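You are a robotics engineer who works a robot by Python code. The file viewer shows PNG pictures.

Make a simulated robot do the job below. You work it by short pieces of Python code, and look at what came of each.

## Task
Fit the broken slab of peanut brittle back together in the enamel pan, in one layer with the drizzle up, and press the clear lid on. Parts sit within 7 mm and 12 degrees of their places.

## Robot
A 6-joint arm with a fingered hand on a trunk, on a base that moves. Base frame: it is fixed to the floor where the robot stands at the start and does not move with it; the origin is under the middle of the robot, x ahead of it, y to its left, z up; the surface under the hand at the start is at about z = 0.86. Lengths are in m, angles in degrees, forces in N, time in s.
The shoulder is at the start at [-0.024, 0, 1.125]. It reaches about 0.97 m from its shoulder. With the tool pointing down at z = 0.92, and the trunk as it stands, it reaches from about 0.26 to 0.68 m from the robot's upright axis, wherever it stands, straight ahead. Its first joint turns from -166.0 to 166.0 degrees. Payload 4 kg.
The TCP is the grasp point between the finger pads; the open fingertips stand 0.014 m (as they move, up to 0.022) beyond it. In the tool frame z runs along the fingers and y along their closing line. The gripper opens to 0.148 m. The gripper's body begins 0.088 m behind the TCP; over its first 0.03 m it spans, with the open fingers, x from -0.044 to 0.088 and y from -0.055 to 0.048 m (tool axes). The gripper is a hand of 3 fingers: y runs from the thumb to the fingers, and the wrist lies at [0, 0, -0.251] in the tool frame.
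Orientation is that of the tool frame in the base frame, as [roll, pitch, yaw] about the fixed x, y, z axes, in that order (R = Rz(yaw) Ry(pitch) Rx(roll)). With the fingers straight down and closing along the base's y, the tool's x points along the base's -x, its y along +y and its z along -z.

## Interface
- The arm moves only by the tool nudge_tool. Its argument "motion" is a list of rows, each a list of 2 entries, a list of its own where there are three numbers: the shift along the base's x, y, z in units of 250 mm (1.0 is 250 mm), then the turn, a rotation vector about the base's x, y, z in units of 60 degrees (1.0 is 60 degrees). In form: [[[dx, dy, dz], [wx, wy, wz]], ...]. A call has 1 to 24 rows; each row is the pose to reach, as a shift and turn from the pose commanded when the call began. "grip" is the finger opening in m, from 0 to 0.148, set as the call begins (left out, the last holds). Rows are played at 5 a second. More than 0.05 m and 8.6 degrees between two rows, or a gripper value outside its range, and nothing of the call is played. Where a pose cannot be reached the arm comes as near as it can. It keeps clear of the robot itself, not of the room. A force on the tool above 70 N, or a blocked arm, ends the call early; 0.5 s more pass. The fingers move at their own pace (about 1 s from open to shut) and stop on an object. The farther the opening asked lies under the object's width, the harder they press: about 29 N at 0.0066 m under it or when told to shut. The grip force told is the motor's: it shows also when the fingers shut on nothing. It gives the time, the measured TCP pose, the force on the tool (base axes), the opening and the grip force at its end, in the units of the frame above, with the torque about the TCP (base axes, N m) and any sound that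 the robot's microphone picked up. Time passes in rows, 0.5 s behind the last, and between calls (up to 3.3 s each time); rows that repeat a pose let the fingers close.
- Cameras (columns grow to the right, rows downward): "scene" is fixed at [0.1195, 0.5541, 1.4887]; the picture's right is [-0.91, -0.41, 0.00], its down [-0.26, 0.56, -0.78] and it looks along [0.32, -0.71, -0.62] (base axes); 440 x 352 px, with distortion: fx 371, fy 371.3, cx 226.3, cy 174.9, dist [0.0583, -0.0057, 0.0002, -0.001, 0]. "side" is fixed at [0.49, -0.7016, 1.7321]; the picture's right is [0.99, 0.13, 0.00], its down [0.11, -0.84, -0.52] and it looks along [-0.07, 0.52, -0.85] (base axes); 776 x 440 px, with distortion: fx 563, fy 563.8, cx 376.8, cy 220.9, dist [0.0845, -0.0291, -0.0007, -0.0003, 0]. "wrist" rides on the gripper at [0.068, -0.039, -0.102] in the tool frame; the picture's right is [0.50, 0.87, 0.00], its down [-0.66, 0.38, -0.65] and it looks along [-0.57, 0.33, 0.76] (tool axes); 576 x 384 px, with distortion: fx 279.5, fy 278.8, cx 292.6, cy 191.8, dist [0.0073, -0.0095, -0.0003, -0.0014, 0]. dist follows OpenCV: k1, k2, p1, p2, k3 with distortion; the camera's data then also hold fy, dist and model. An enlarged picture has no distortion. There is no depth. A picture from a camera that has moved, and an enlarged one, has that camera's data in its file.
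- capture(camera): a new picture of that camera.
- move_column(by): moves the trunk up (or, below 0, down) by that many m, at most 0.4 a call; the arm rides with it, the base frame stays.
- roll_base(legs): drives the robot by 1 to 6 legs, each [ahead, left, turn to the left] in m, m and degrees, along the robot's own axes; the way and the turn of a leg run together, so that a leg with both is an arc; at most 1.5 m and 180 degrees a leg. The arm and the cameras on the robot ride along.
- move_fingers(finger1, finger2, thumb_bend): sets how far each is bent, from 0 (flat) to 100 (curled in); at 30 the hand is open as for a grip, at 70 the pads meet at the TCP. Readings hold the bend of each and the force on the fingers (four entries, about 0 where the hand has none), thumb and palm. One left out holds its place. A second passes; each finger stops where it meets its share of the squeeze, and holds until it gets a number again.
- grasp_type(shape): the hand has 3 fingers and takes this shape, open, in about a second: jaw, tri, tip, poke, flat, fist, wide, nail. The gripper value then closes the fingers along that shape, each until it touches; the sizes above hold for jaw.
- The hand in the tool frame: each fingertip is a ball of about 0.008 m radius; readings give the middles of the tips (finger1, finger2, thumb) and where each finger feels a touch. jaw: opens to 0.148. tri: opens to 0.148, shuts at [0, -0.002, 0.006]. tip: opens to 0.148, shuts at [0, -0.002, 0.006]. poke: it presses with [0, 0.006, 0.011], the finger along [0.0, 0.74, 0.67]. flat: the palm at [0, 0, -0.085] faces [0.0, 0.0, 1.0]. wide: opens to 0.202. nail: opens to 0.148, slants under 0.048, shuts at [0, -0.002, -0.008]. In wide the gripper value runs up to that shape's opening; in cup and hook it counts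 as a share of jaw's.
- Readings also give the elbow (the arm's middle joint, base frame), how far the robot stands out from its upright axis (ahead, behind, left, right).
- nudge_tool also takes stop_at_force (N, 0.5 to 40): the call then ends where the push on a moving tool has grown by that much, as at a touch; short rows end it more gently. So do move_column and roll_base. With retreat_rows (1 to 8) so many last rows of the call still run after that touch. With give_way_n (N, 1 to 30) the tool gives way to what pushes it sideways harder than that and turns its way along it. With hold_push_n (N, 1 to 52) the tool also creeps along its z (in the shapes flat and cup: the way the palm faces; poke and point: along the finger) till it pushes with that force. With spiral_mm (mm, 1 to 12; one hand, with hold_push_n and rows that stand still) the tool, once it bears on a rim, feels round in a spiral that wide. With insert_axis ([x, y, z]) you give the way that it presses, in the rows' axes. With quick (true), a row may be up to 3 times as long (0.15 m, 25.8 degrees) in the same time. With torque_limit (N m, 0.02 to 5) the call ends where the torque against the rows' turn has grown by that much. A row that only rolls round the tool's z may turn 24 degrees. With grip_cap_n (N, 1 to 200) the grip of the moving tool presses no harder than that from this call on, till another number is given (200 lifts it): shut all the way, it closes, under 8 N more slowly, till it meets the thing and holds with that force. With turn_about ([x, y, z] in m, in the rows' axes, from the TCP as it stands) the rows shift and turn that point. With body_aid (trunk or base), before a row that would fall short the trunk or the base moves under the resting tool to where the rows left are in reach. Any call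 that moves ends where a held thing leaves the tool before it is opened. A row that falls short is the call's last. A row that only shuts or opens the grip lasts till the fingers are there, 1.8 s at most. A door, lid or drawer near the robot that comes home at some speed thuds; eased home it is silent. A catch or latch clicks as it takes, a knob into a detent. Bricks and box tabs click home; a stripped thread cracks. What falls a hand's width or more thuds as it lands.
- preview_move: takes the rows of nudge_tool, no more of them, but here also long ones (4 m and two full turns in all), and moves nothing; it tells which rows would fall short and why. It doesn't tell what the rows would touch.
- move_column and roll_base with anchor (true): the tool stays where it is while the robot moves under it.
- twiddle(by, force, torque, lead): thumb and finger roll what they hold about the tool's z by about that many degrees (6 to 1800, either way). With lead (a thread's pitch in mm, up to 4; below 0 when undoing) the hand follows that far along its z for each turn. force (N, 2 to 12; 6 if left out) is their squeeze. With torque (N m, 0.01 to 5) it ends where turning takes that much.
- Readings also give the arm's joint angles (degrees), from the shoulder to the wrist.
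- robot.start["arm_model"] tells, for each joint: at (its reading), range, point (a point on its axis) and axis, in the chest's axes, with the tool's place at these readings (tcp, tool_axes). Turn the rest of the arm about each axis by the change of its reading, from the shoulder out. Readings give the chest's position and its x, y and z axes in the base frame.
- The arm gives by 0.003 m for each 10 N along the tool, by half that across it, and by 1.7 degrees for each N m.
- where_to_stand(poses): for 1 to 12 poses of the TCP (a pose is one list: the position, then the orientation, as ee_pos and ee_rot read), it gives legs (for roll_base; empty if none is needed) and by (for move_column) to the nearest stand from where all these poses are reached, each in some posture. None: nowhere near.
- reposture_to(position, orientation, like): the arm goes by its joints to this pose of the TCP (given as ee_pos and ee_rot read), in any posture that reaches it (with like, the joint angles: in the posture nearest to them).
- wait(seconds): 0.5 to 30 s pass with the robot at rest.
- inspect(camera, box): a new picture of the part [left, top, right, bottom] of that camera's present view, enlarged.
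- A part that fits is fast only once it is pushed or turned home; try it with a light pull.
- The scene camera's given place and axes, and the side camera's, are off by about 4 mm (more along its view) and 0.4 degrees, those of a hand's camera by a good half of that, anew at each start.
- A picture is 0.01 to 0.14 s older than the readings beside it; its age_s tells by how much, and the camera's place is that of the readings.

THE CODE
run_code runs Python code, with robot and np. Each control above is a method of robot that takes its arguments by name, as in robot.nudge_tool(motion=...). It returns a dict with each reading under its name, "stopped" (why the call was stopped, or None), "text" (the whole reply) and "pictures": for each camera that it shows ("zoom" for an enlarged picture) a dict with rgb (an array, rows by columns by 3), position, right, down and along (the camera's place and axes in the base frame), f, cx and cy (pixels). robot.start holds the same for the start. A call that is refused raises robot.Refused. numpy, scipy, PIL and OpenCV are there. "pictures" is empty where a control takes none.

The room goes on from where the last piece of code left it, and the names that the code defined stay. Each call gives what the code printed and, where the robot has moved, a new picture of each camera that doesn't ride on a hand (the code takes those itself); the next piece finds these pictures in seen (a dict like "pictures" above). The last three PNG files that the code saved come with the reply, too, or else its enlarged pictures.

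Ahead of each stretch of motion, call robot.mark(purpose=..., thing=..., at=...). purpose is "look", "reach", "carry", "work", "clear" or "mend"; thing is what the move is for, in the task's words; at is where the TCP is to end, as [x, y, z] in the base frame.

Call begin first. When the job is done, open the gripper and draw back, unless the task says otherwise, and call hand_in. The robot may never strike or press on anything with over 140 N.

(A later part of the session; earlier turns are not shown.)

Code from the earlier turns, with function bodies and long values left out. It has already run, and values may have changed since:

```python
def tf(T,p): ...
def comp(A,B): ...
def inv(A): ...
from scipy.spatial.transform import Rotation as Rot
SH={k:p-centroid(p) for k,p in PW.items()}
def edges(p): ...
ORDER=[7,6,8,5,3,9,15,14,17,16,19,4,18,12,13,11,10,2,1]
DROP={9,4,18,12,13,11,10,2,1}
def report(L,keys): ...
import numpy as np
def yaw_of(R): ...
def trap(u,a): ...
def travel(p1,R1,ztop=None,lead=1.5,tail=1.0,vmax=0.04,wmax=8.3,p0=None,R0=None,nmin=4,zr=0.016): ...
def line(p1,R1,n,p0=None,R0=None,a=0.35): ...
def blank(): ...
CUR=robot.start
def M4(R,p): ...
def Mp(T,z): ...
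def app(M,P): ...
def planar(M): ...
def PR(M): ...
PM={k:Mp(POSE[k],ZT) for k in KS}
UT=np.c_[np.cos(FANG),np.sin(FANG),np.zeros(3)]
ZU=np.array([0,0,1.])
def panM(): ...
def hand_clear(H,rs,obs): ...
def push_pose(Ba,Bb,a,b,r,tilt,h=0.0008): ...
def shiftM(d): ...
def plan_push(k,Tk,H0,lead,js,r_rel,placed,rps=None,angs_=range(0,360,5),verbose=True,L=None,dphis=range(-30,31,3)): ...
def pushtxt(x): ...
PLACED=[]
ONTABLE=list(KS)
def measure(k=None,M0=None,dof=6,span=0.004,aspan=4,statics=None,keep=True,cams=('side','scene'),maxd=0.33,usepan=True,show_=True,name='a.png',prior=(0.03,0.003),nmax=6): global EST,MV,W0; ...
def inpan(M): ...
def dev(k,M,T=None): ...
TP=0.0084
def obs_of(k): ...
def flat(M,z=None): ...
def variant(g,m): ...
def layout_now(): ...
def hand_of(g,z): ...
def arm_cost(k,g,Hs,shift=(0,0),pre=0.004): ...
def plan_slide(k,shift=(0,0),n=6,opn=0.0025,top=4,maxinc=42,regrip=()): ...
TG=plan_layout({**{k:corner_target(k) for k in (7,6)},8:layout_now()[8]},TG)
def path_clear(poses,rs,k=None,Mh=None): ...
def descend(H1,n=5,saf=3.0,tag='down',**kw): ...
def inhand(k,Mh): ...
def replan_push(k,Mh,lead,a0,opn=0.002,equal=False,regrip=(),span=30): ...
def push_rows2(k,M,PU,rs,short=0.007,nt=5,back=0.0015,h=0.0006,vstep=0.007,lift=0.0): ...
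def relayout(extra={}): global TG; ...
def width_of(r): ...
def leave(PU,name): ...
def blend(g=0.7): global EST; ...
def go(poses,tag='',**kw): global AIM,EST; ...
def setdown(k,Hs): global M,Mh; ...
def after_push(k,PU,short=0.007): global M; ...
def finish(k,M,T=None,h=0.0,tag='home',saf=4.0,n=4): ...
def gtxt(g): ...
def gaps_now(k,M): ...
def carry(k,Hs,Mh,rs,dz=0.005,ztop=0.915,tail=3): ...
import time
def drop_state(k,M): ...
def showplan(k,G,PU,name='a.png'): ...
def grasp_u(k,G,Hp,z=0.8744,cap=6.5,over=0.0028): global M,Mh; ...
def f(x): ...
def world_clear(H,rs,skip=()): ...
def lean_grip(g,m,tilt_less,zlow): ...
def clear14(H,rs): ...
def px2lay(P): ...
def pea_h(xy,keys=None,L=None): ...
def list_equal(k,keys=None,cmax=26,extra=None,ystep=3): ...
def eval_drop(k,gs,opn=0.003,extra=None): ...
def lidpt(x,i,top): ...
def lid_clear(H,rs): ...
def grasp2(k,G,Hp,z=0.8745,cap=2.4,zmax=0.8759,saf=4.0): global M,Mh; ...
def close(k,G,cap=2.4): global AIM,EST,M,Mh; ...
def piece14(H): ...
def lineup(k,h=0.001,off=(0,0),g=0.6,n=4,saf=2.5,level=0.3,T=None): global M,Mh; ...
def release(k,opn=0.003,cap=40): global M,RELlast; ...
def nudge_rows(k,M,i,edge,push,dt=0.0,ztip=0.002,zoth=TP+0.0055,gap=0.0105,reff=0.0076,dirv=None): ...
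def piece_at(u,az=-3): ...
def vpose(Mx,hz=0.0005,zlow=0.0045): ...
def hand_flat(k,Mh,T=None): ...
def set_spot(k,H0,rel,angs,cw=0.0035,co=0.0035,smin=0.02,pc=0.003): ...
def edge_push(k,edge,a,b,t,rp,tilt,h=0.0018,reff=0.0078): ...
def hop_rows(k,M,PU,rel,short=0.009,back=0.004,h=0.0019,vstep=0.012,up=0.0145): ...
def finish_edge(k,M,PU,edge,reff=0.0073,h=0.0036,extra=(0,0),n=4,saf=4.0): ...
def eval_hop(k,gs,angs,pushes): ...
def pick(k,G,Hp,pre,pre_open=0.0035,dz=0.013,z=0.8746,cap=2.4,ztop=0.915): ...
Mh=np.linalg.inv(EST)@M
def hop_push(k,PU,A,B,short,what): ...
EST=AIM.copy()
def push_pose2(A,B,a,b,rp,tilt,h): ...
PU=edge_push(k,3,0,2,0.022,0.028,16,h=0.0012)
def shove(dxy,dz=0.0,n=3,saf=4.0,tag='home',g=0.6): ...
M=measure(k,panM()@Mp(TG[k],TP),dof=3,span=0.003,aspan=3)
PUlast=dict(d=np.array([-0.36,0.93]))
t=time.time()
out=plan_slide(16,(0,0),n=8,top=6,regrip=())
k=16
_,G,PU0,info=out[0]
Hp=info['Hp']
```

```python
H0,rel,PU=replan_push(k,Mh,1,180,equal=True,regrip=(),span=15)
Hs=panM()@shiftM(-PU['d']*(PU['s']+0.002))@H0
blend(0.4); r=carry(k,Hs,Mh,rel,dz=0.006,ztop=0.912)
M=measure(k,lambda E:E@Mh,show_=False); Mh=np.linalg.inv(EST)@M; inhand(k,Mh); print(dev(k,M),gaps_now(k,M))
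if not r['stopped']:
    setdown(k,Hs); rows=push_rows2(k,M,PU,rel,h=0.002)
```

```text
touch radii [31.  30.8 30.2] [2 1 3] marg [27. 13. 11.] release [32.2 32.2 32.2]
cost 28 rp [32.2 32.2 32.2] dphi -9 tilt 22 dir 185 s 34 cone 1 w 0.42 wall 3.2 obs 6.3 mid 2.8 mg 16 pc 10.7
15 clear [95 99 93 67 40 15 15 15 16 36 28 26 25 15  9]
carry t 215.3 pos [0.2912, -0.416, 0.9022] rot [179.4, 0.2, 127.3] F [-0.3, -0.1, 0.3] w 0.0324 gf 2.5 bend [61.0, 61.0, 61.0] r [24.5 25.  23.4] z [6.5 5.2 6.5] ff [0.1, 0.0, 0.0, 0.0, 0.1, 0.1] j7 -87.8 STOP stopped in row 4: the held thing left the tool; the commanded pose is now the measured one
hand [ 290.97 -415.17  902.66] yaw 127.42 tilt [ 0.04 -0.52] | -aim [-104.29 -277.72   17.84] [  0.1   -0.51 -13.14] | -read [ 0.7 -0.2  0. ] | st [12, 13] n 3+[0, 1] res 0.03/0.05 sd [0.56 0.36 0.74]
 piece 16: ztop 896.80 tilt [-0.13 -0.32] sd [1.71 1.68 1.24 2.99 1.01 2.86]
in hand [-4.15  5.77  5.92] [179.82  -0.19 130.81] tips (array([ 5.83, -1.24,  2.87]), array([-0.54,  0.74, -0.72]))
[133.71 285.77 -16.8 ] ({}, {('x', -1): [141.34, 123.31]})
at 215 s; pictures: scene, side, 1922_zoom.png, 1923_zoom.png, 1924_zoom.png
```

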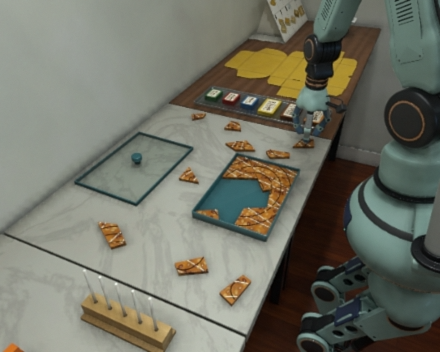

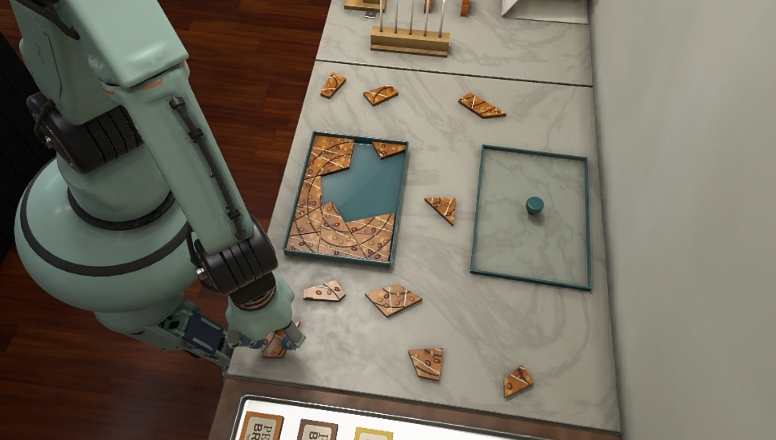

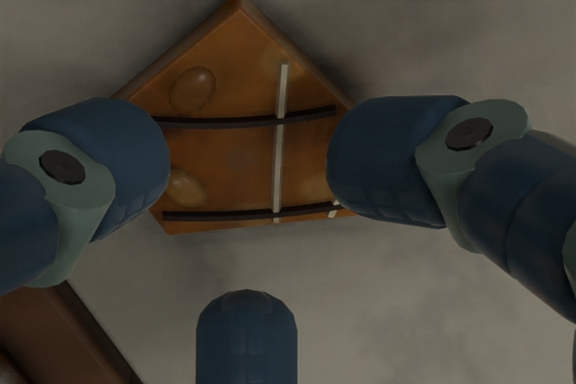

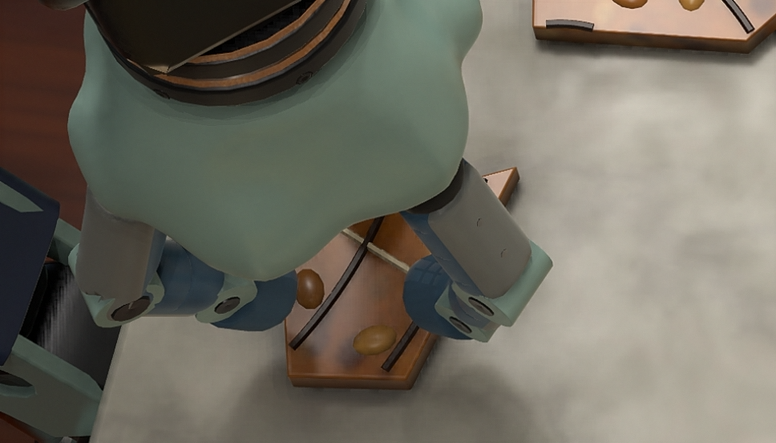

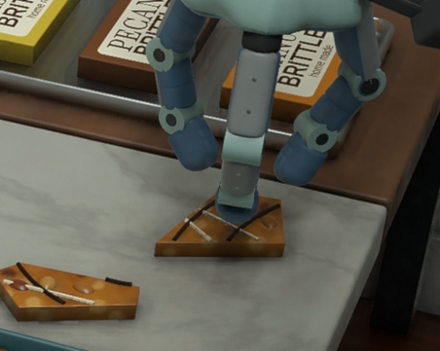

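```python
ONTABLE.append(16) if 16 not in ONTABLE else None
AIM=EST.copy(); M=measure(k,PM[k],dof=3,span=0.008,aspan=10); print(np.round((M-PM[k])[:3,3]*1000,2),np.degrees(planar(M)[0]-planar(PM[k])[0]))
```

```text
hand [ 290.79 -415.42  903.15] yaw 127.50 tilt [-0.   -0.53] | -aim [-0.18 -0.25  0.49] [-0.04 -0.01  0.08] | -read [ 0.4 -0.4  0.5] | st [12, 13] n 3+[5, 10] res 0.05/0.15 sd [0.16 0.14 0.24]
 piece 16: ztop 869.13 tilt [0. 0.] sd [0.16 0.07 0.1 ]
[0.67 1.22 0.  ] -1.2385295367478582
at 215 s; pictures: a.png
```

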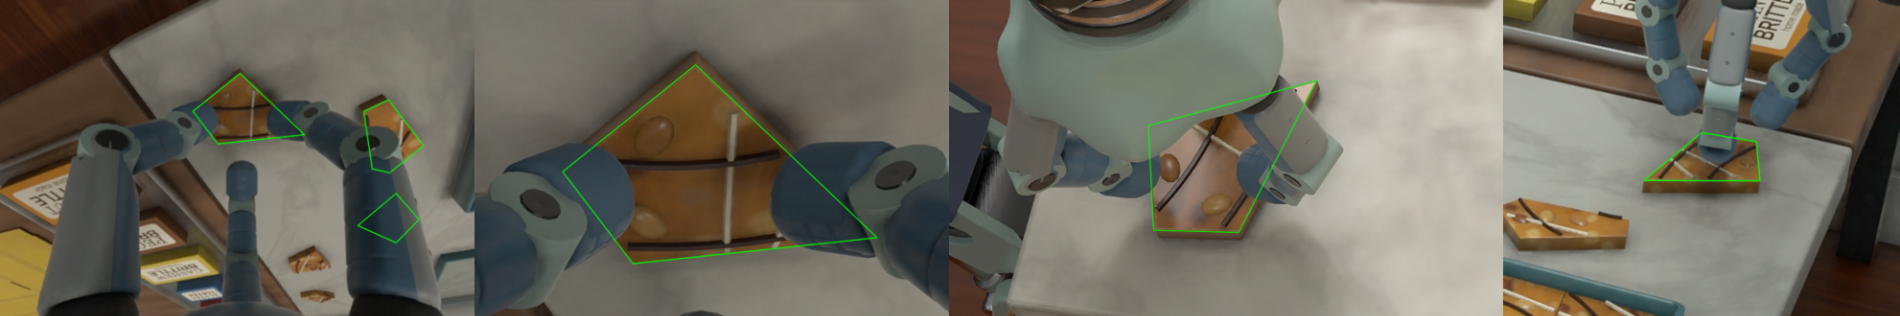

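```python
def level_tips(H,deg=0.9):
    ax=np.cross(UT[0],[0,0,1.]); return H@M4(Rot.from_rotvec(-ax*np.radians(deg)),[0,0,0])
print(app(level_tips(Hp),UT*0.031+ZU*0.006)[:,2]-Hp[2,3])
def close(k,G,cap=3.8,press=0.0009):
    global M,Mh,EST,AIM
    p0,R0=PR(EST); go([(p0,R0)]*3+[(p0-[0,0,press],R0)]*2,'close',grip=max(0,width_of(G['r'][0]-0.009)),grip_cap_n=cap)
    M=measure(k,PM[k],span=0.004,aspan=6,show_=False); Mh=np.linalg.inv(EST)@M; inhand(k,Mh); print('shift',np.round((M-PM[k])[:3,3]*1000,2),np.round(np.degrees(planar(M)[0]-planar(PM[k])[0]),1),CUR.get('touch'))
def liftcheck(k):
    global M,Mh
    robot.mark(purpose='carry',thing=f'piece of brittle ({k}) into the pan',at=[float(x) for x in (panM()@Mp(TG[k],0.0145))[:3,3]])
    Mh0=Mh.copy(); blend(0.3); p0,R0=PR(EST); r=go([(p0+[0,0,0.003],R0),(p0+[0,0,0.009],R0)],'lift')
    M=measure(k,lambda E:E@Mh); Mh=np.linalg.inv(EST)@M; inhand(k,Mh); print('slip',np.round((Mh-Mh0)[:3,3]*1000,2),CUR.get('touch'))
def grasp2(k,G,Hp,z=0.8747,cap=3.8,zmax=0.8762,saf=4.0,lift=True):
    H1=level_tips(Hp); H1[2,3]=z; blend()
    descend(H1,n=5,saf=saf); measure(show_=False); print('touch',CUR.get('touch'))
    if EST[2,3]>zmax: print('TOO HIGH'); blank(); return False
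    close(k,G,cap,press=max(0.0003,EST[2,3]-0.8744))
    if lift: liftcheck(k)
    return True
```

```text
[-0.00551233 -0.00624272 -0.00624272]
at 215 s; pictures: none, as the robot has not moved
```

```python
X=M@np.linalg.inv(PM[k]); Hp=X@Hp; PM[k]=M.copy()
robot.mark(purpose='mend',thing='piece of brittle (16): take it again',at=[float(x) for x in Hp[:3,3]])
H1=level_tips(Hp); H1[2,3]=0.8747
descend(H1,n=6,saf=4.0,grip=width_of(G['r'][0]+0.0035),grip_cap_n=40); measure(show_=False); print('touch',CUR.get('touch'))
if EST[2,3]<0.8762: close(k,G,3.8,press=max(0.0003,EST[2,3]-0.8744)); liftcheck(k)
else: blank()
```

```text
down t 217.1 pos [0.2888, -0.4172, 0.8752] rot [179.3, -0.6, 125.7] F [0.2, -0.8, 1.6] w 0.0517 gf 0.1 bend [56.0, 56.0, 56.0] r [34.9 34.8 34.5] z [6.8 7.1 5.9] ff [0.0, 1.1, 0.1, 0.0, 0.4, 0.0] j7 -90.9 
hand [ 289.54 -415.78  875.3 ] yaw 125.73 tilt [ 0.87 -0.15] | -aim [0.4  1.48 0.6 ] [-0.02 -0.24 -0.13] | -read [0.8 0.7 0.1] | st [16, 12, 13] n 8+[0, 0] res 0.04/0.15 sd [0.14 0.09 0.19]
touch [None, [-0.0322, 0.0125, 0.0151], [-0.0051, -0.0375, 0.014]]
close t 218.2 pos [0.2891, -0.4165, 0.8756] rot [179.6, -0.4, 125.6] F [0.0, 0.0, 6.7] w 0.0424 gf 3.7 bend [60.0, 58.0, 59.0] r [27.9 30.3 28.4] z [5.  4.3 6.2] ff [2.5, 4.9, 0.0, 0.1, 8.2, 0.0] j7 -90.4 
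hand [ 288.53 -416.03  875.07] yaw 125.70 tilt [0.65 0.04] | -aim [-1.02 -0.26  0.67] [-0.22  0.19 -0.03] | -read [-0.1 -0.7  0.1] | st [12, 13] n 4+[6, 10] res 0.04/0.23 sd [0.18 0.11 0.21]
 piece 16: ztop 869.44 tilt [ 0.26 -0.13] sd [0.25 0.27 0.17 0.11 0.1  0.1 ]
in hand [-0.93  5.22  5.65] [179.61   0.18 126.57] tips (array([6.  , 6.65, 6.53]), array([ 0.85,  1.19, -0.6 ]))
shift [0.37 0.79 0.31] 0.4 [[0.0177, 0.0125, 0.0046], [-0.0225, 0.0114, 0.0082], [-0.0024, -0.027, 0.0113]]
lift t 219.1 pos [0.288, -0.4163, 0.8825] rot [179.3, -0.6, 125.6] F [-0.3, 0.1, 0.8] w 0.0423 gf 4.0 bend [60.0, 58.0, 59.0] r [27.9 30.2 28.4] z [5.  6.  6.2] ff [2.1, 3.0, 0.0, 0.1, 2.9, 0.1] j7 -89.9 
hand [ 288.2  -415.36  883.08] yaw 125.65 tilt [ 0.83 -0.03] | -aim [-1.04  0.49 -0.52] [ 0.02  0.07 -0.07] | -read [-0.2 -0.5  0.3] | st [12, 13] n 4+[6, 10] res 0.05/0.21 sd [0.2  0.12 0.22]
 piece 16: ztop 877.28 tilt [ 1.21 -0.  ] sd [0.26 0.31 0.19 0.11 0.11 0.11]
in hand [-1.31  4.96  5.82] [-1.7962e+02 -3.0000e-02  1.2731e+02] tips (array([6.49, 6.42, 6.28]), array([ 0.65, -0.08, -0.26]))
slip [-0.38 -0.26  0.17] [[0.017, 0.0122, 0.0048], [-0.0209, 0.0111, 0.0063], [-0.0024, -0.024, 0.0055]]
at 219 s; pictures: scene, side, a.png
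```

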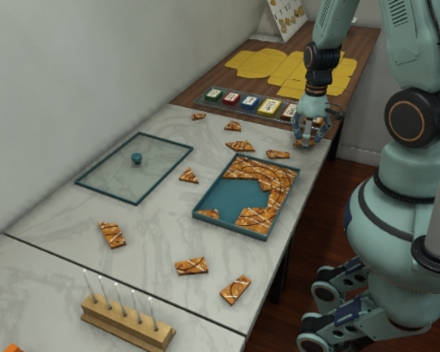

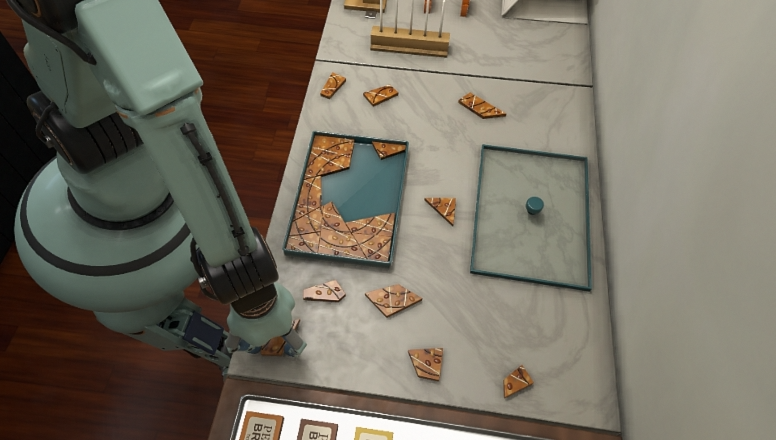

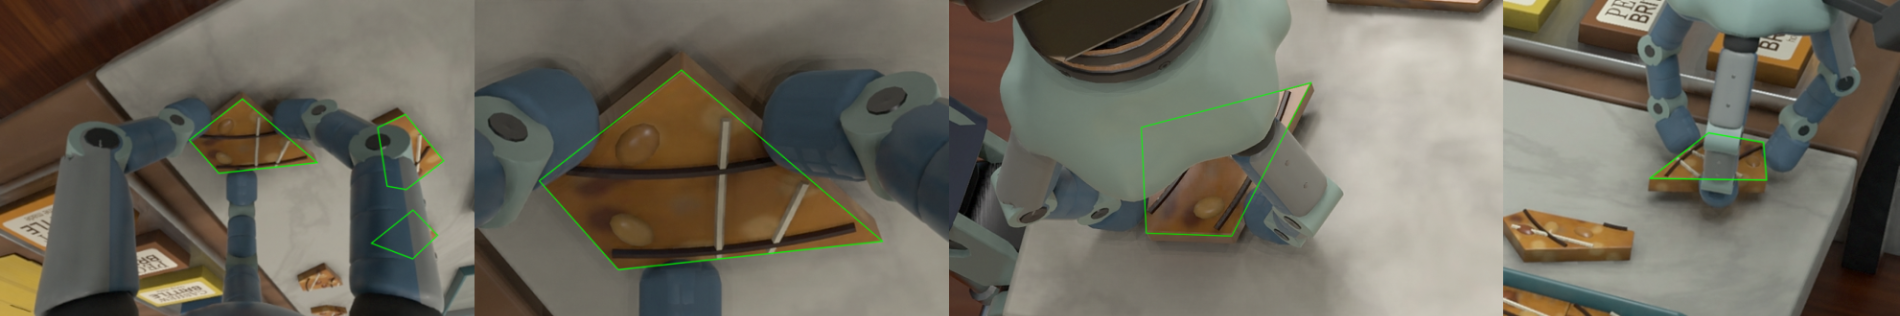

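```python
level_tips.__defaults__=(0.45,)
def carry2(k,Hs,rs,dz=0.006,ztop=0.912,tail=3):
    global M,Mh
    blend(0.4); p1,R1=PR(Hs); p0,R0=PR(EST); kw={}
    path=travel(p1+[0,0,dz],R1,ztop=ztop,lead=1.0,tail=tail,p0=p0,R0=R0,zr=0.011)
    if len(path)>21: path=travel(p1+[0,0,dz],R1,ztop=ztop,lead=1.0,tail=tail,p0=p0,R0=R0,zr=0.011,wmax=12,vmax=0.045); kw['quick']=True
    pc=path_clear(path,rs,k,Mh); print(len(path),'clear',pc); assert pc.min()>2
    robot.mark(purpose='carry',thing=f'piece of brittle ({k}) into the pan',at=[float(x) for x in p1])
    if k in ONTABLE: ONTABLE.remove(k)
    r=go(path,'carry',**kw)
    M=measure(k,lambda E:E@Mh); Mh=np.linalg.inv(EST)@M; inhand(k,Mh); print(dev(k,M),gaps_now(k,M)); return not r['stopped']
H0,rel,PU=replan_push(k,Mh,1,180,equal=True,regrip=(),span=15)
Hs=panM()@shiftM(-PU['d']*(PU['s']+0.002))@H0
if carry2(k,Hs,rel):
    setdown(k,Hs); rows=push_rows2(k,M,PU,rel,h=0.002)
```

```text
touch radii [29.3 31.9 30. ] [2 1 3] marg [27. 14. 13.] release [33.1 33.1 33.1]
cost 35 rp [33.1 33.1 33.1] dphi -9 tilt 20 dir 185 s 34 cone 2 w 0.43 wall 3.0 obs 5.4 mid 1.6 mg 16 pc 10.7
14 clear [96 94 72 45 18 15 15 15 36 29 26 25 15  9]
carry t 222.3 pos [0.3935, -0.1381, 0.8862] rot [180.0, -0.4, 140.8] F [-0.2, 0.1, -1.2] w 0.0422 gf 3.8 bend [59.0, 58.0, 59.0] r [27.4 29.3 28.4] z [5.1 4.9 6.2] ff [1.8, 3.2, 0.0, 0.0, 2.9, 0.0] j7 -35.0 
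hand [ 395.51 -136.71  884.94] yaw 141.02 tilt [0.2  0.26] | -aim [ 1.28 -0.56  0.11] [0.2  0.26 0.3 ] | -read [ 1.5 -0.2 -0.4] | st [17, 11, 14, 15, 6, 10] n 21+[5, 8] res 0.05/0.19 sd [0.07 0.08 0.07]
 piece 16: ztop 879.46 tilt [ 0.64 -0.21] sd [0.21 0.25 0.19 0.1  0.08 0.09]
in hand [-0.62  4.8   5.47] [-179.69    0.56  126.07] tips (array([5.63, 6.12, 6.13]), array([ 0.32,  0.42, -0.36]))
[35.28  3.3   1.53] ({}, {('x', -1): [35.19, 37.14]})
set t 223.4 pos [0.3932, -0.1373, 0.8793] rot [-180.0, 0.0, 140.6] F [-0.2, -0.1, 2.2] w 0.0433 gf 3.4 bend [59.0, 58.0, 58.0] r [27.9 30.6 27.9] z [7.  6.7 4.7] ff [3.2, 3.8, 0.0, 0.1, 3.1, 0.1] j7 -33.2 
hand [ 393.84 -135.44  878.87] yaw 140.61 tilt [-0.04  0.06] | -aim [-0.4   0.72  0.69] [-0.04  0.06 -0.11] | -read [ 0.6  0.9 -0.6] | st [17, 11, 14, 15, 6, 10] n 20+[6, 8] res 0.06/0.20 sd [0.08 0.07 0.07]
 piece 16: ztop 873.49 tilt [0. 0.] sd [0.15 0.09 0.07 0.09]
in hand [-1.23  4.79  5.37] [-1.7997e+02  7.0000e-02  1.2765e+02] tips (array([6.38, 6.96, 5.89]), array([-1.63, -1.35,  0.71]))
[36.45  2.48 -0.45]
clear wall [ 5.1  8.6 13.3 16.6 19.7 20.8 19.  13.9  7.2  2.3  1.3  1.3] laid 7.5 to piece [[3.5, 1.5, 2.6], [3.8, 2.3, 2.9], [3.8, 4.5, 3.0], [2.8, 7.8, 2.6], [1.8, 11.2, 2.1], [1.3, 12.6, 1.9]]
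at 223 s; pictures: scene, side, a.png
```

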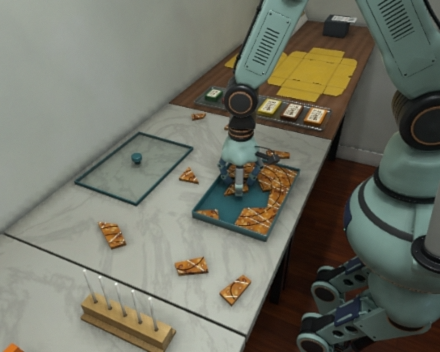

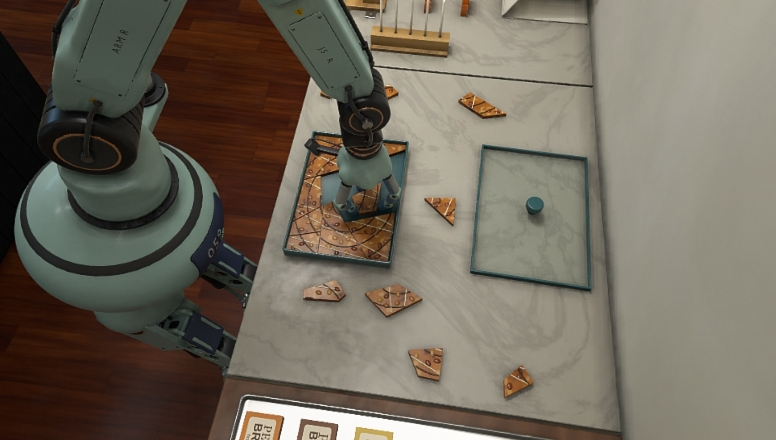

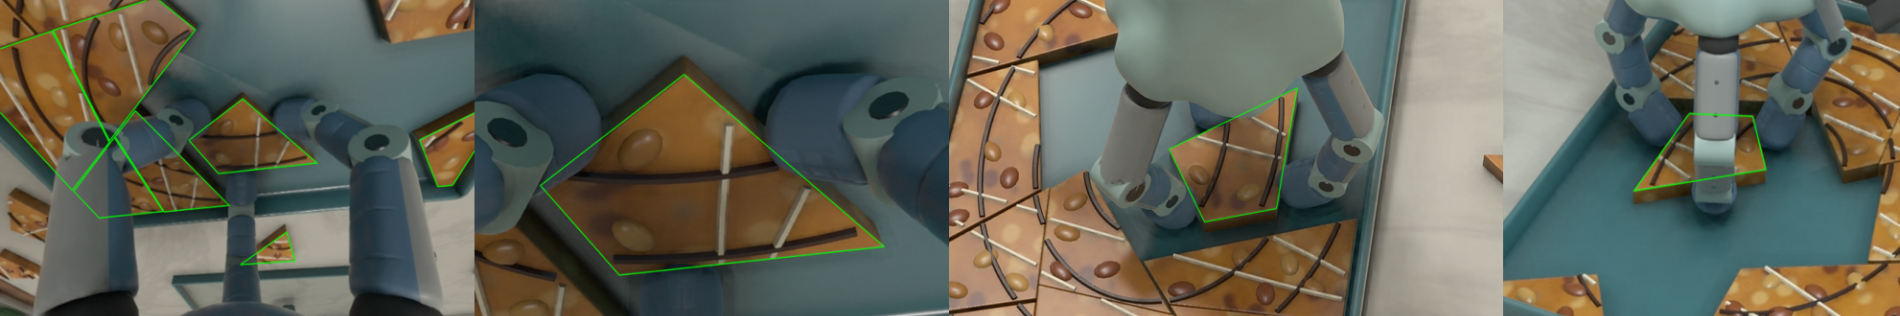

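```python
PU['tilt']=22; rows=push_rows2(k,M,PU,rel,h=0.0024)
robot.mark(purpose='work',thing='slide piece of brittle (16) against the side wall and piece 17',at=[float(x) for x in (panM()@PU['H'])[:3,3]])
go([PR(EST)]+rows,'push',grip=width_of(rel[0]),grip_cap_n=40,stop_at_force=5); after_push(k,PU); print(gaps_now(k,M),CUR.get('touch'))
```

```text
clear wall [ 5.1  9.2 14.2 17.7 20.9 22.2 20.5 15.4  9.1  4.5  3.3  3.3] laid 7.6 to piece [[3.5, 1.5, 2.6], [3.9, 2.6, 3.0], [3.9, 5.2, 3.1], [2.9, 8.9, 2.7], [1.9, 12.7, 2.2], [1.4, 14.3, 2.0]]
push t 225.8 pos [0.39, -0.1391, 0.8846] rot [171.7, 15.1, 133.5] F [-0.1, 0.5, 4.3] w 0.0486 gf 0.1 bend [57.0, 56.0, 57.0] r [33.5 32.4 33.4] z [6.  6.2 6.5] ff [3.1, 0.0, 0.0, 0.0, 1.6, 0.0] j7 64.3 STOP stopped in row 6: the force on the tool changed by as much as was asked; the commanded pose now lies on the row's line, as far along as the tool got
hand [ 391.3  -136.72  884.32] yaw 134.72 tilt [ -5.04 -16.4 ] | -aim [-32.78  -5.31  -2.43] [0.9 4.8 2.9] | -read [ 1.3  0.1 -0.5] | st [17, 11, 14, 15, 6, 10] n 25+[1, 3] res 0.07/0.25 sd [0.08 0.08 0.08]
 piece 16: ztop 873.00 tilt [0. 0.] sd [1.76 2.15 1.02]
[12.25 -4.1  -5.43] (array([17.27, -7.8 , 36.56]), array([ 0.64, 14.96,  0.51]))
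({}, {('x', -1): [14.89, 9.17]}) [[0.0296, 0.0123, 0.0151], None, [0.0049, -0.0349, 0.0151]]
at 226 s; pictures: scene, side, a.png
```

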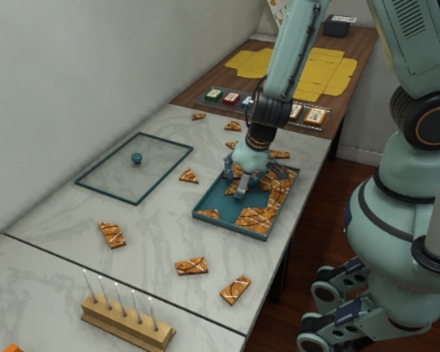

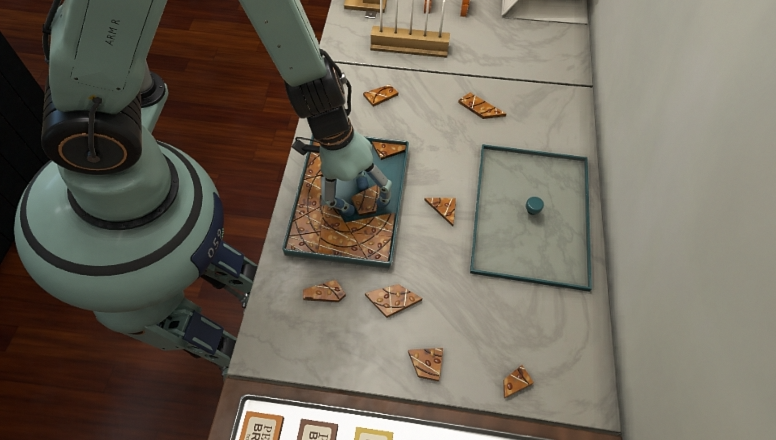

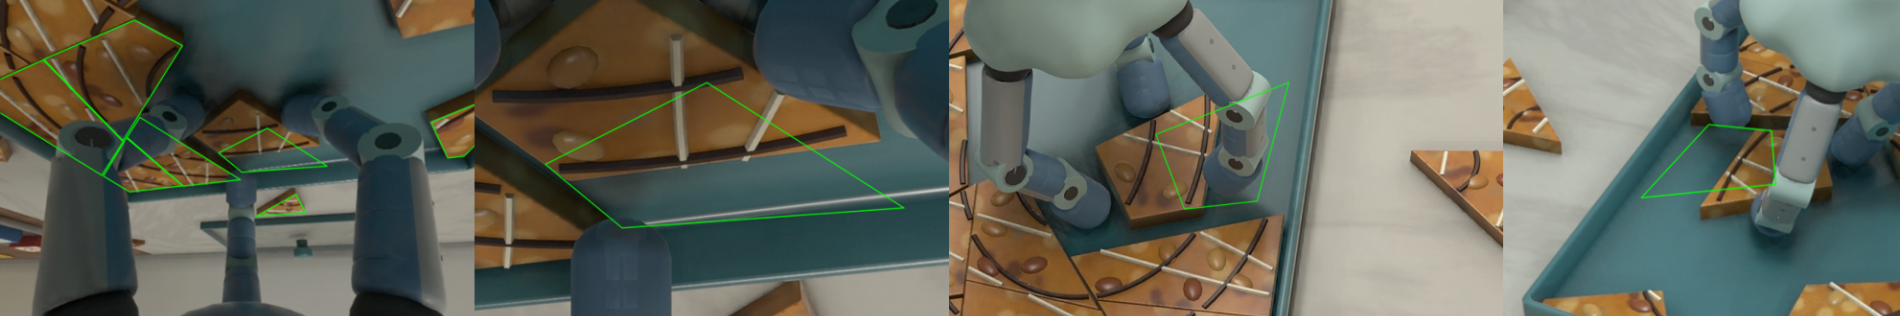

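```python
T=np.array(TG[k]); T[1:]+=[0.0365,0.0025]; M=measure(k,panM()@Mp(T,TP),dof=3,span=0.003,aspan=4,show_=False); print(dev(k,M))
def push_on(k,M,PU,short=0.007,h=0.0024,dz=0.0,back=0.0015,vstep=0.007,pre=1):
    T=inpan(M); X=comp(T,inv(TG[k])); d=np.array(TG[k][1:])-T[1:]; dist=np.linalg.norm(d); d/=dist; PU['d']=d; a,b=PU['a'],PU['b']; rs=np.broadcast_to(PU['rp'],3)
    A1,B1=tf(X,PU['Ba'])-d*back,tf(X,PU['Bb'])-d*back; A2,B2=PU['Ba']-d*short,PU['Bb']-d*short; n=max(3,int(np.ceil((dist-short)/vstep))+1)
    out=[push_pose(A1,B1,a,b,rs,PU['tilt'],h)]*pre+[push_pose(A1+(A2-A1)*u,B1+(B2-B1)*u,a,b,rs,PU['tilt'],h) for u in trap(np.arange(1,n+1)/n,0.35)]
    print('clear',np.round(np.array([[x.min() for x in hand_clear(H,rs,obs_of(k))] for H in out]).min(0)*1000,1))
    return [(p+[0,0,dz],R) for p,R in [PR(panM()@x) for x in out]]
rows=push_on(k,M,PU,dz=0.0012); p0,R0=PR(EST)
go([(p0+[0,0,0.0025],R0)]+line(*rows[0],2,p0+[0,0,0.0025],R0)+rows[1:],'push',stop_at_force=5); after_push(k,PU); print(gaps_now(k,M),CUR.get('touch'))
```

```text
hand [ 391.31 -136.77  884.32] yaw 134.73 tilt [ -5.03 -16.4 ] | -aim [-32.77  -5.35  -2.44] [0.91 4.8  2.9 ] | -read [ 1.   0.  -0.4] | st [17, 11, 14, 15, 6, 10] n 25+[6, 9] res 0.06/0.21 sd [0.07 0.07 0.07]
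 piece 16: ztop 873.00 tilt [0. 0.] sd [0.15 0.06 0.06]
[36.77  3.24 -0.51]
clear [3.3 7.4]
push t 228.3 pos [0.4252, -0.134, 0.8883] rot [168.5, 19.0, 129.5] F [-0.3, -0.3, -0.4] w 0.0487 gf 0.0 bend [56.0, 56.0, 57.0] r [33.  32.4 33.4] z [6.4 6.2 6.5] ff [0.1, 0.0, 0.0, 0.0, 0.1, 0.1] j7 75.2 
hand [ 424.92 -132.03  888.5 ] yaw 131.39 tilt [ -7.03 -20.83] | -aim [ 0.84 -0.48  0.54] [-0.01  0.02 -0.34] | -read [0.8 0.2 0.4] | st [17, 14, 10, 13] n 15+[5, 8] res 0.05/0.29 sd [0.1  0.09 0.1 ]
 piece 16: ztop 873.00 tilt [0. 0.] sd [0.19 0.08 0.08]
[6.94 0.41 0.08] (array([6.84, 8.66, 7.9 ]), array([ 3.23, 21.87,  3.29]))
({17: np.float64(3.21)}, {('x', -1): [7.4, 7.75]}) None
at 228 s; pictures: scene, side, a.png
```

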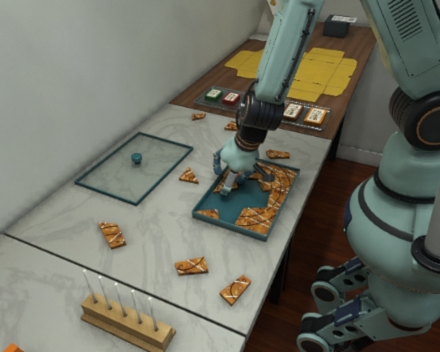

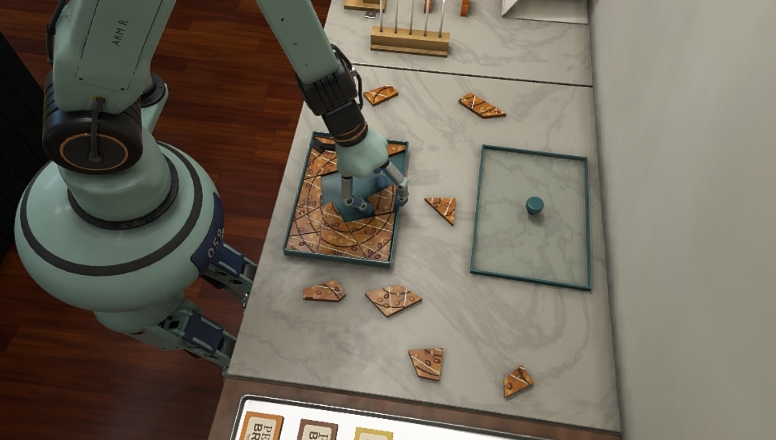

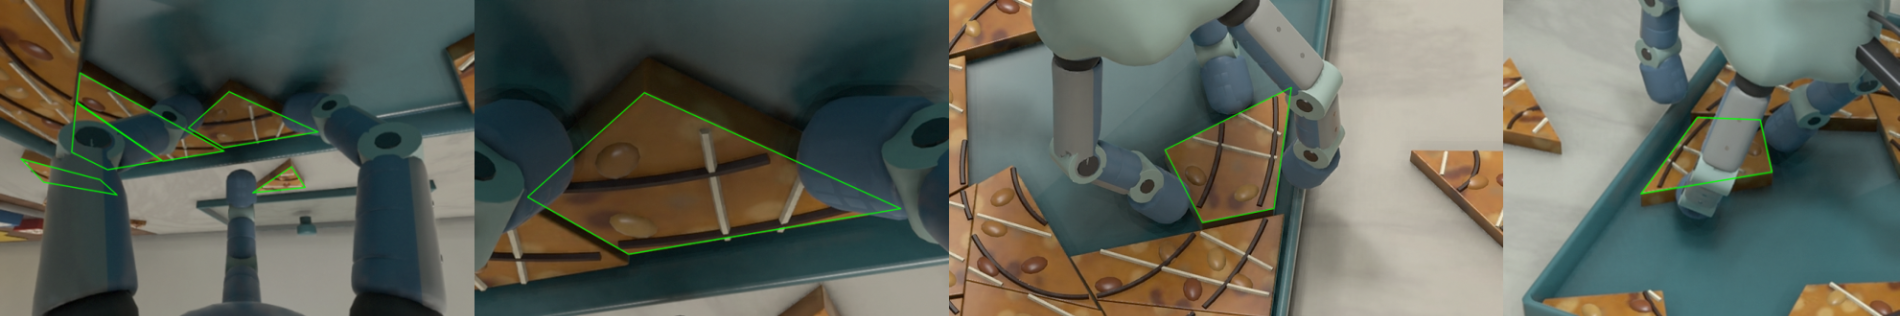

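```python
T=np.array(TG[k]); T[1:]+=[-0.0002,0.0004]
finish(k,M,T=T,h=-0.0005,saf=3.5)
M=measure(k,panM()@Mp(TG[k],TP),dof=3,span=0.002,aspan=2); print(dev(k,M),gaps_now(k,M),CUR.get('touch'))
```

```text
home t 229.5 pos [0.4306, -0.1324, 0.8871] rot [168.5, 19.0, 129.5] F [-0.1, -0.2, -0.3] w 0.0487 gf 0.1 bend [56.0, 56.0, 57.0] r [33.  32.4 33.4] z [6.4 6.2 6.5] ff [0.2, 0.0, 0.0, 0.1, 0.2, 0.0] j7 73.3 
hand [ 432.42 -131.62  887.08] yaw 131.45 tilt [ -7.05 -20.93] | -aim [ 0.36  0.46 -0.92] [-0.04 -0.09  0.14] | -read [ 0.9  0.5 -0.3] | st [17, 14, 10, 13] n 17+[6, 8] res 0.05/0.20 sd [0.09 0.09 0.09]
 piece 16: ztop 873.00 tilt [0. 0.] sd [0.18 0.08 0.08]
[-0.71 -0.26 -0.06] ({17: np.float64(1.03)}, {('x', -1): [-0.19, -0.01]}) None
at 229 s; pictures: scene, side, a.png
```

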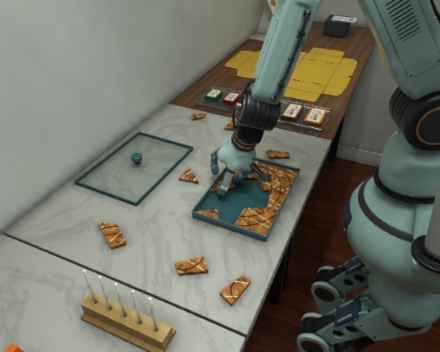

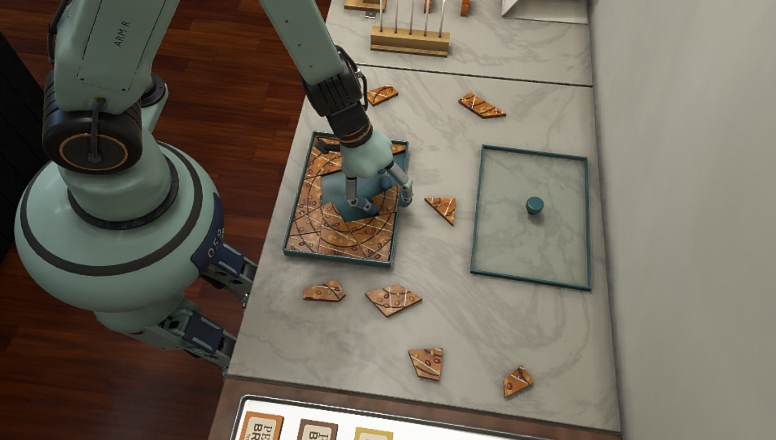

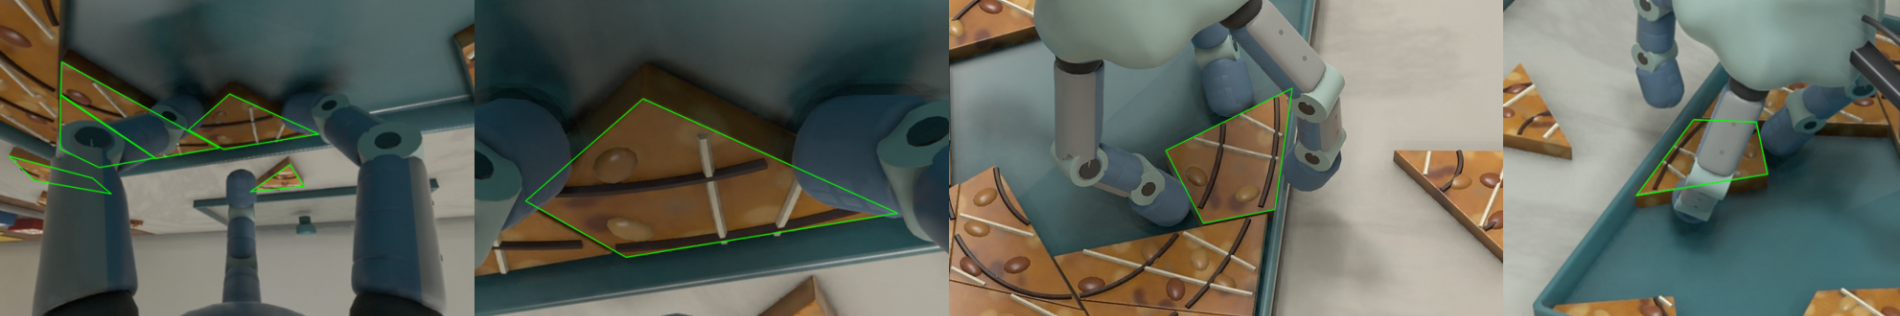

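```python
PM[k]=flat(M); PLACED.append(k); PUlast=PU; RELlast=rel.copy(); relayout()
k=4; gs=list_equal(4,cmax=16,ystep=2); L=layout_now(); o=[]
for g in gs:
    if sorted(g['j'])!=[1,2,3] or g['yaw'] not in (64,66,68,70): continue
    for m in range(3):
        gv=variant(g,m); H0=hand_of(gv,0.0142); lead=int(np.where(gv['j']==3)[0][0]); rel=gv['r']+0.002
        res=plan_push(k,TG[k],H0,lead,gv['j'],rel,PLACED,L=L,angs_=range(140,181,5),rps=[rel],verbose=False)
        if not res: continue
        PU=res[0]; c1,info=arm_cost(k,gv,[panM()@shiftM(-PU['d']*PU['s'])@H0,panM()@PU['H']],(0,0)); o.append((c1+PU['cost']+gv['cone'],gv,PU,info,lead))
o.sort(key=lambda x:x[0])
for c,gv,PU,info,lead in o[:5]: print(f'{c:.0f} lead',lead,gtxt(gv),'\n    ',pushtxt(PU),'\n    ',{a:b for a,b in info.items() if a!='Hp'})
blank()
```

```text
4 dev [-0.3  1.5] 0.3 {1: 1.9, 10: 1.9, 12: 1.8, 19: 2.8, 16: 0.7, 0: 0.6, 2: 2.8}
19 dev [ 0.4 -0.3] 0.3 {4: 2.8, 6: 1.4, 12: 1.5, 0: 1.2, 18: 1.7}
18 dev [0.  0.8] -0.2 {5: 1.8, 6: 1.8, 7: 1.7, 12: 1.4, 0: 1.6, 19: 1.7}
yaw 0 r [29. 29. 29.] edges [1 0 3] inc [18. 30. 39.] marg [40. 20. 29.] cone 7 bary [0.51 0.05 0.44] peanut [0. 0. 0.]
yaw 2 r [29. 29. 29.] edges [1 0 3] inc [20. 32. 37.] marg [41. 22. 27.] cone 7 bary [0.52 0.02 0.46] peanut [0. 0. 0.]
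yaw 4 r [29. 29. 29.] edges [1 0 3] inc [22. 34. 35.] marg [41. 24. 25.] cone 8 bary [ 0.54 -0.01  0.48] peanut [0. 0. 0.]
yaw 6 r [29. 29. 29.] edges [1 0 3] inc [24. 36. 33.] marg [41. 22. 23.] cone 12 bary [ 0.56 -0.05  0.49] peanut [0. 0. 0.]
yaw 8 r [29. 29. 29.] edges [1 0 3] inc [26. 38. 31.] marg [42. 20. 21.] cone 14 bary [ 0.58 -0.08  0.5 ] peanut [0. 0. 0.]
yaw 64 r [29. 29. 29.] edges [2 1 3] inc [ 2. 38. 25.] marg [12. 37. 29.] cone 16 bary [-0.1   0.59  0.51] peanut [0. 0. 0.]
yaw 66 r [29. 29. 29.] edges [2 1 3] inc [ 4. 36. 27.] marg [14. 36. 28.] cone 12 bary [-0.11  0.59  0.52] peanut [0. 0. 0.]
yaw 68 r [29. 29. 29.] edges [2 1 3] inc [ 6. 34. 29.] marg [16. 34. 28.] cone 12 bary [-0.12  0.6   0.53] peanut [0. 0. 0.]
yaw 70 r [29. 29. 29.] edges [2 1 3] inc [ 8. 32. 31.] marg [15. 33. 27.] cone 12 bary [-0.13  0.59  0.54] peanut [0. 0. 0.]
yaw 72 r [29. 29. 29.] edges [2 1 3] inc [10. 30. 33.] marg [14. 32. 27.] cone 14 bary [-0.14  0.59  0.55] peanut [0. 0. 0.]
yaw 74 r [29. 29. 29.] edges [2 1 3] inc [12. 28. 35.] marg [12. 31. 26.] cone 16 bary [-0.15  0.59  0.56] peanut [0. 0. 0.]
yaw 108 r [31. 31. 31.] edges [3 1 0] inc [51.  6. 18.] marg [22. 38.  7.] cone 16 bary [0.29 0.5  0.21] peanut [0. 0. 0.]
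yaw 110 r [31. 31. 31.] edges [3 1 0] inc [49.  8. 20.] marg [25. 38.  9.] cone 14 bary [0.32 0.49 0.19] peanut [0. 0. 0.]
yaw 112 r [30. 30. 30.] edges [3 1 0] inc [47. 10. 22.] marg [27. 39. 11.] cone 13 bary [0.34 0.49 0.17] peanut [0. 0. 0.]
yaw 114 r [30. 30. 30.] edges [3 1 0] inc [45. 12. 24.] marg [29. 39. 13.] cone 12 bary [0.37 0.49 0.14] peanut [0. 0. 0.]
yaw 116 r [30. 30. 30.] edges [3 1 0] inc [43. 14. 26.] marg [31. 39. 15.] cone 10 bary [0.4  0.49 0.11] peanut [0. 0. 0.]
yaw 118 r [30. 30. 30.] edges [3 1 0] inc [41. 16. 28.] marg [31. 40. 18.] cone 8 bary [0.42 0.5  0.08] peanut [0. 0. 0.]
42 lead 2 yaw 66 r [29. 29. 29.] edges [2 1 3] inc [ 4. 36. 27.] marg [14. 36. 28.] cone 12 bary [-0.11  0.59  0.52] 
     cost 25 rp [31. 31. 31.] dphi -3 tilt 12 dir 180 s 34 cone 3 w 0.36 wall 5.4 obs 2.5 mid 2.5 mg 13 pc 11.0 
     {'turn': array([39., 75.]), 'j7': [-45, -130, -87], 'j4': [62, 131, 132], 'j6': [58, 21, 18], 'tc': np.float64(0.06823577108849863)}
42 lead 2 yaw 68 r [29. 29. 29.] edges [2 1 3] inc [ 6. 34. 29.] marg [16. 34. 28.] cone 12 bary [-0.12  0.6   0.53] 
     cost 25 rp [30.9 30.9 30.9] dphi -6 tilt 12 dir 180 s 34 cone 2 w 0.38 wall 6.0 obs 2.5 mid 2.5 mg 12 pc 11.0 
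     {'turn': array([41., 75.]), 'j7': [-47, -132, -86], 'j4': [63, 131, 132], 'j6': [58, 21, 18], 'tc': np.float64(0.06720332058942027)}
44 lead 2 yaw 70 r [29. 29. 29.] edges [2 1 3] inc [ 8. 32. 31.] marg [15. 33. 27.] cone 12 bary [-0.13  0.59  0.54] 
     cost 27 rp [30.9 30.9 30.9] dphi -6 tilt 12 dir 180 s 34 cone 4 w 0.35 wall 5.2 obs 2.5 mid 2.5 mg 14 pc 11.0 
     {'turn': array([43., 75.]), 'j7': [-49, -134, -88], 'j4': [63, 131, 132], 'j6': [57, 21, 17], 'tc': np.float64(0.06623671493565418)}
45 lead 1 yaw 306 r [29. 29. 29.] edges [1 3 2] inc [36. 27.  4.] marg [36. 28. 14.] cone 12 bary [ 0.59  0.52 -0.11] 
     cost 27 rp [31. 31. 31.] dphi -3 tilt 12 dir 175 s 36 cone 2 w 0.33 wall 5.4 obs 2.5 mid 2.5 mg 13 pc 7.4 
     {'turn': array([81., 75.]), 'j7': [75, -9, 33], 'j4': [62, 132, 132], 'j6': [58, 21, 18], 'tc': np.float64(0.0637142987584829)}
46 lead 1 yaw 308 r [29. 29. 29.] edges [1 3 2] inc [34. 29.  6.] marg [34. 28. 16.] cone 12 bary [ 0.6   0.53 -0.12] 
     cost 28 rp [30.9 30.9 30.9] dphi -6 tilt 12 dir 175 s 36 cone 3 w 0.34 wall 6.0 obs 2.5 mid 2.5 mg 12 pc 7.4 
     {'turn': array([79., 75.]), 'j7': [73, -11, 34], 'j4': [63, 132, 132], 'j6': [57, 21, 18], 'tc': np.float64(0.06279036258695543)}
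at 229 s; pictures: z.png
```

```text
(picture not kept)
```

```python
_,G,PU0,info,lead=o[1]; Hp=info['Hp']; print(np.round(Hp[:3,3],3),yaw_of(PR(Hp)[1]))
pick(k,G,Hp,leave(PUlast,'piece of brittle (16)'),z=0.8748,cap=3.8)
```

```text
[0.578 0.139 0.875] 172.7343972654973
clear [ 6  9 18 28]
leave t 230.6 pos [0.4265, -0.1345, 0.9193] rot [171.9, 13.3, 130.4] F [-0.3, 0.2, -0.1] w 0.0487 gf 0.0 bend [56.0, 56.0, 57.0] r [33.  32.4 33.4] z [6.4 6.2 6.5] ff [0.0, 0.1, 0.0, 0.0, 0.0, 0.0] j7 18.7 
13 clear [ 31  26  19  18  19  26  43  59  77  94 105 104 104]
over t 233.6 pos [0.5746, 0.14, 0.8877] rot [180.0, -0.2, 172.7] F [0.2, 0.2, -0.1] w 0.0479 gf 0.1 bend [57.0, 57.0, 57.0] r [32.4 32.4 33.4] z [5.8 6.1 6.5] ff [0.0, 0.1, 0.1, 0.0, 0.0, 0.1] j7 -46.9 
hand [576.63 140.25 887.44] yaw 172.67 tilt [-0.03  0.16] | -aim [-1.23  1.26 -0.89] [-0.03  0.16 -0.07] | -read [ 1.4 -0.6  0.1] | st [4] n 4+[0, 0] res 0.01/0.08 sd [0.4  0.11 0.38]
pan: n 34 sides [0, 1, 2, 3] res 0.063 moved [-0.01  0.01  0.  ] []
8 dev [ 0.21  0.31 -0.03] change [ 0.22  0.3  -0.03] n 6 [0, 1, 2, 3] res 0.12/0.24 
7 dev [-0.09  0.02 -0.05] change [-0.08  0.01 -0.05] n 6 [0, 1, 2, 3] res 0.10/0.20 
6 dev [-0.09  0.08 -0.01] change [-0.08  0.06 -0.01] n 7 [0, 2, 3] res 0.07/0.19 
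5 dev [-0.04  0.01 -0.04] change [-0.03  0.   -0.04] n 7 [0, 1, 2, 3] res 0.09/0.25 
3 dev [-0.   -0.11  0.01] change [ 0.01 -0.12  0.01] n 6 [0, 1, 2, 3] res 0.04/0.21 
9 dev [0.13 0.2  0.23] change [0.14 0.19 0.23] n 7 [0, 1, 2, 3] res 0.14/0.26 
15 dev [-0.12  0.37 -0.13] change [-0.11  0.36 -0.13] n 7 [0, 1, 2, 3] res 0.08/0.43 
11 dev [-0.01  0.1  -0.14] change [ 0.    0.09 -0.14] n 9 [0, 1, 2, 3] res 0.14/0.39 
14 dev [-0.33  0.26 -0.33] change [-0.32  0.24 -0.33] n 6 [0, 1, 2, 3] res 0.07/0.40 
17 dev [-0.13  0.12  0.02] change [-0.12  0.1   0.02] n 7 [0, 1, 2, 3] res 0.07/0.23 
16 dev [-0.04  0.15 -0.03] change [-0.03  0.13 -0.03] n 9 [0, 1, 2, 3] res 0.08/0.18 
down t 234.8 pos [0.5773, 0.1381, 0.8759] rot [180.0, -0.1, 172.7] F [0.5, -0.5, 0.5] w 0.0479 gf 0.1 bend [57.0, 57.0, 57.0] r [32.4 32.4 33.4] z [5.8 6.1 6.5] ff [0.0, 0.0, 0.0, 0.1, 0.1, 0.0] j7 -47.0 
hand [578.49 138.75 875.9 ] yaw 172.72 tilt [0.01 0.12] | -aim [ 0.63 -0.24  1.1 ] [-0.27 -0.24 -0.02] | -read [ 1.1 -0.6  0.5] | st [4] n 4+[0, 0] res 0.02/0.07 sd [0.4  0.09 0.36]
touch None
close t 236.5 pos [0.5774, 0.1376, 0.8756] rot [180.0, -0.1, 172.7] F [0.1, -0.2, 2.4] w 0.0345 gf 4.0 bend [60.0, 60.0, 61.0] r [25.2 27.2 26. ] z [5.7 6.4 5.7] ff [2.8, 3.8, 0.0, 0.0, 6.4, 0.1] j7 -47.0 
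hand [578.48 138.17 875.64] yaw 172.68 tilt [-0.04  0.09] | -aim [-0.01 -0.59  1.24] [-0.05 -0.03 -0.03] | -read [ 0.9 -0.8  0.6] | st [] n 0+[4, 9] res 0.03/0.07 sd [0.52 0.16 0.45]
 piece 4: ztop 869.17 tilt [ 0.28 -0.12] sd [0.34 0.2  0.15 0.18 0.12 0.13]
in hand [-18.32  -8.42   6.46] [-179.68    0.21  173.08] tips (array([5.26, 6.44, 6.19]), array([ 0.75, -0.09,  0.92]))
shift [ 1.79 -1.03  0.04] -0.4 [[0.0172, 0.0102, 0.0068], [-0.0196, 0.0084, 0.0061], [-0.0011, -0.0232, 0.0091]]
lift t 237.4 pos [0.5781, 0.1368, 0.8835] rot [180.0, -0.2, 172.7] F [-0.8, -0.2, -0.5] w 0.0348 gf 3.3 bend [60.0, 60.0, 61.0] r [25.2 27.2 25.8] z [5.7 6.4 7.3] ff [2.7, 4.1, 0.0, 0.0, 4.8, 0.0] j7 -47.1 
hand [578.86 138.39 883.59] yaw 172.69 tilt [-0.03  0.23] | -aim [ 0.37 -0.19 -0.18] [-0.02  0.13 -0.02] | -read [1.  0.1 0.3] | st [] n 0+[5, 9] res 0.03/0.10 sd [0.26 0.14 0.31]
 piece 4: ztop 876.63 tilt [1.47 0.27] sd [0.32 0.21 0.14 0.17 0.12 0.13]
in hand [-18.31  -8.87   6.9 ] [-1.7850e+02 -5.0000e-02  1.7331e+02] tips (array([5.5 , 6.83, 5.61]), array([ 0.48, -0.08, -0.03]))
slip [ 0.01 -0.45  0.44] [[0.0172, 0.0084, 0.0054], [-0.0203, 0.0085, 0.0062], [-0.003, -0.0211, 0.0069]]
at 237 s; pictures: scene, side, b.png, a.png
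```

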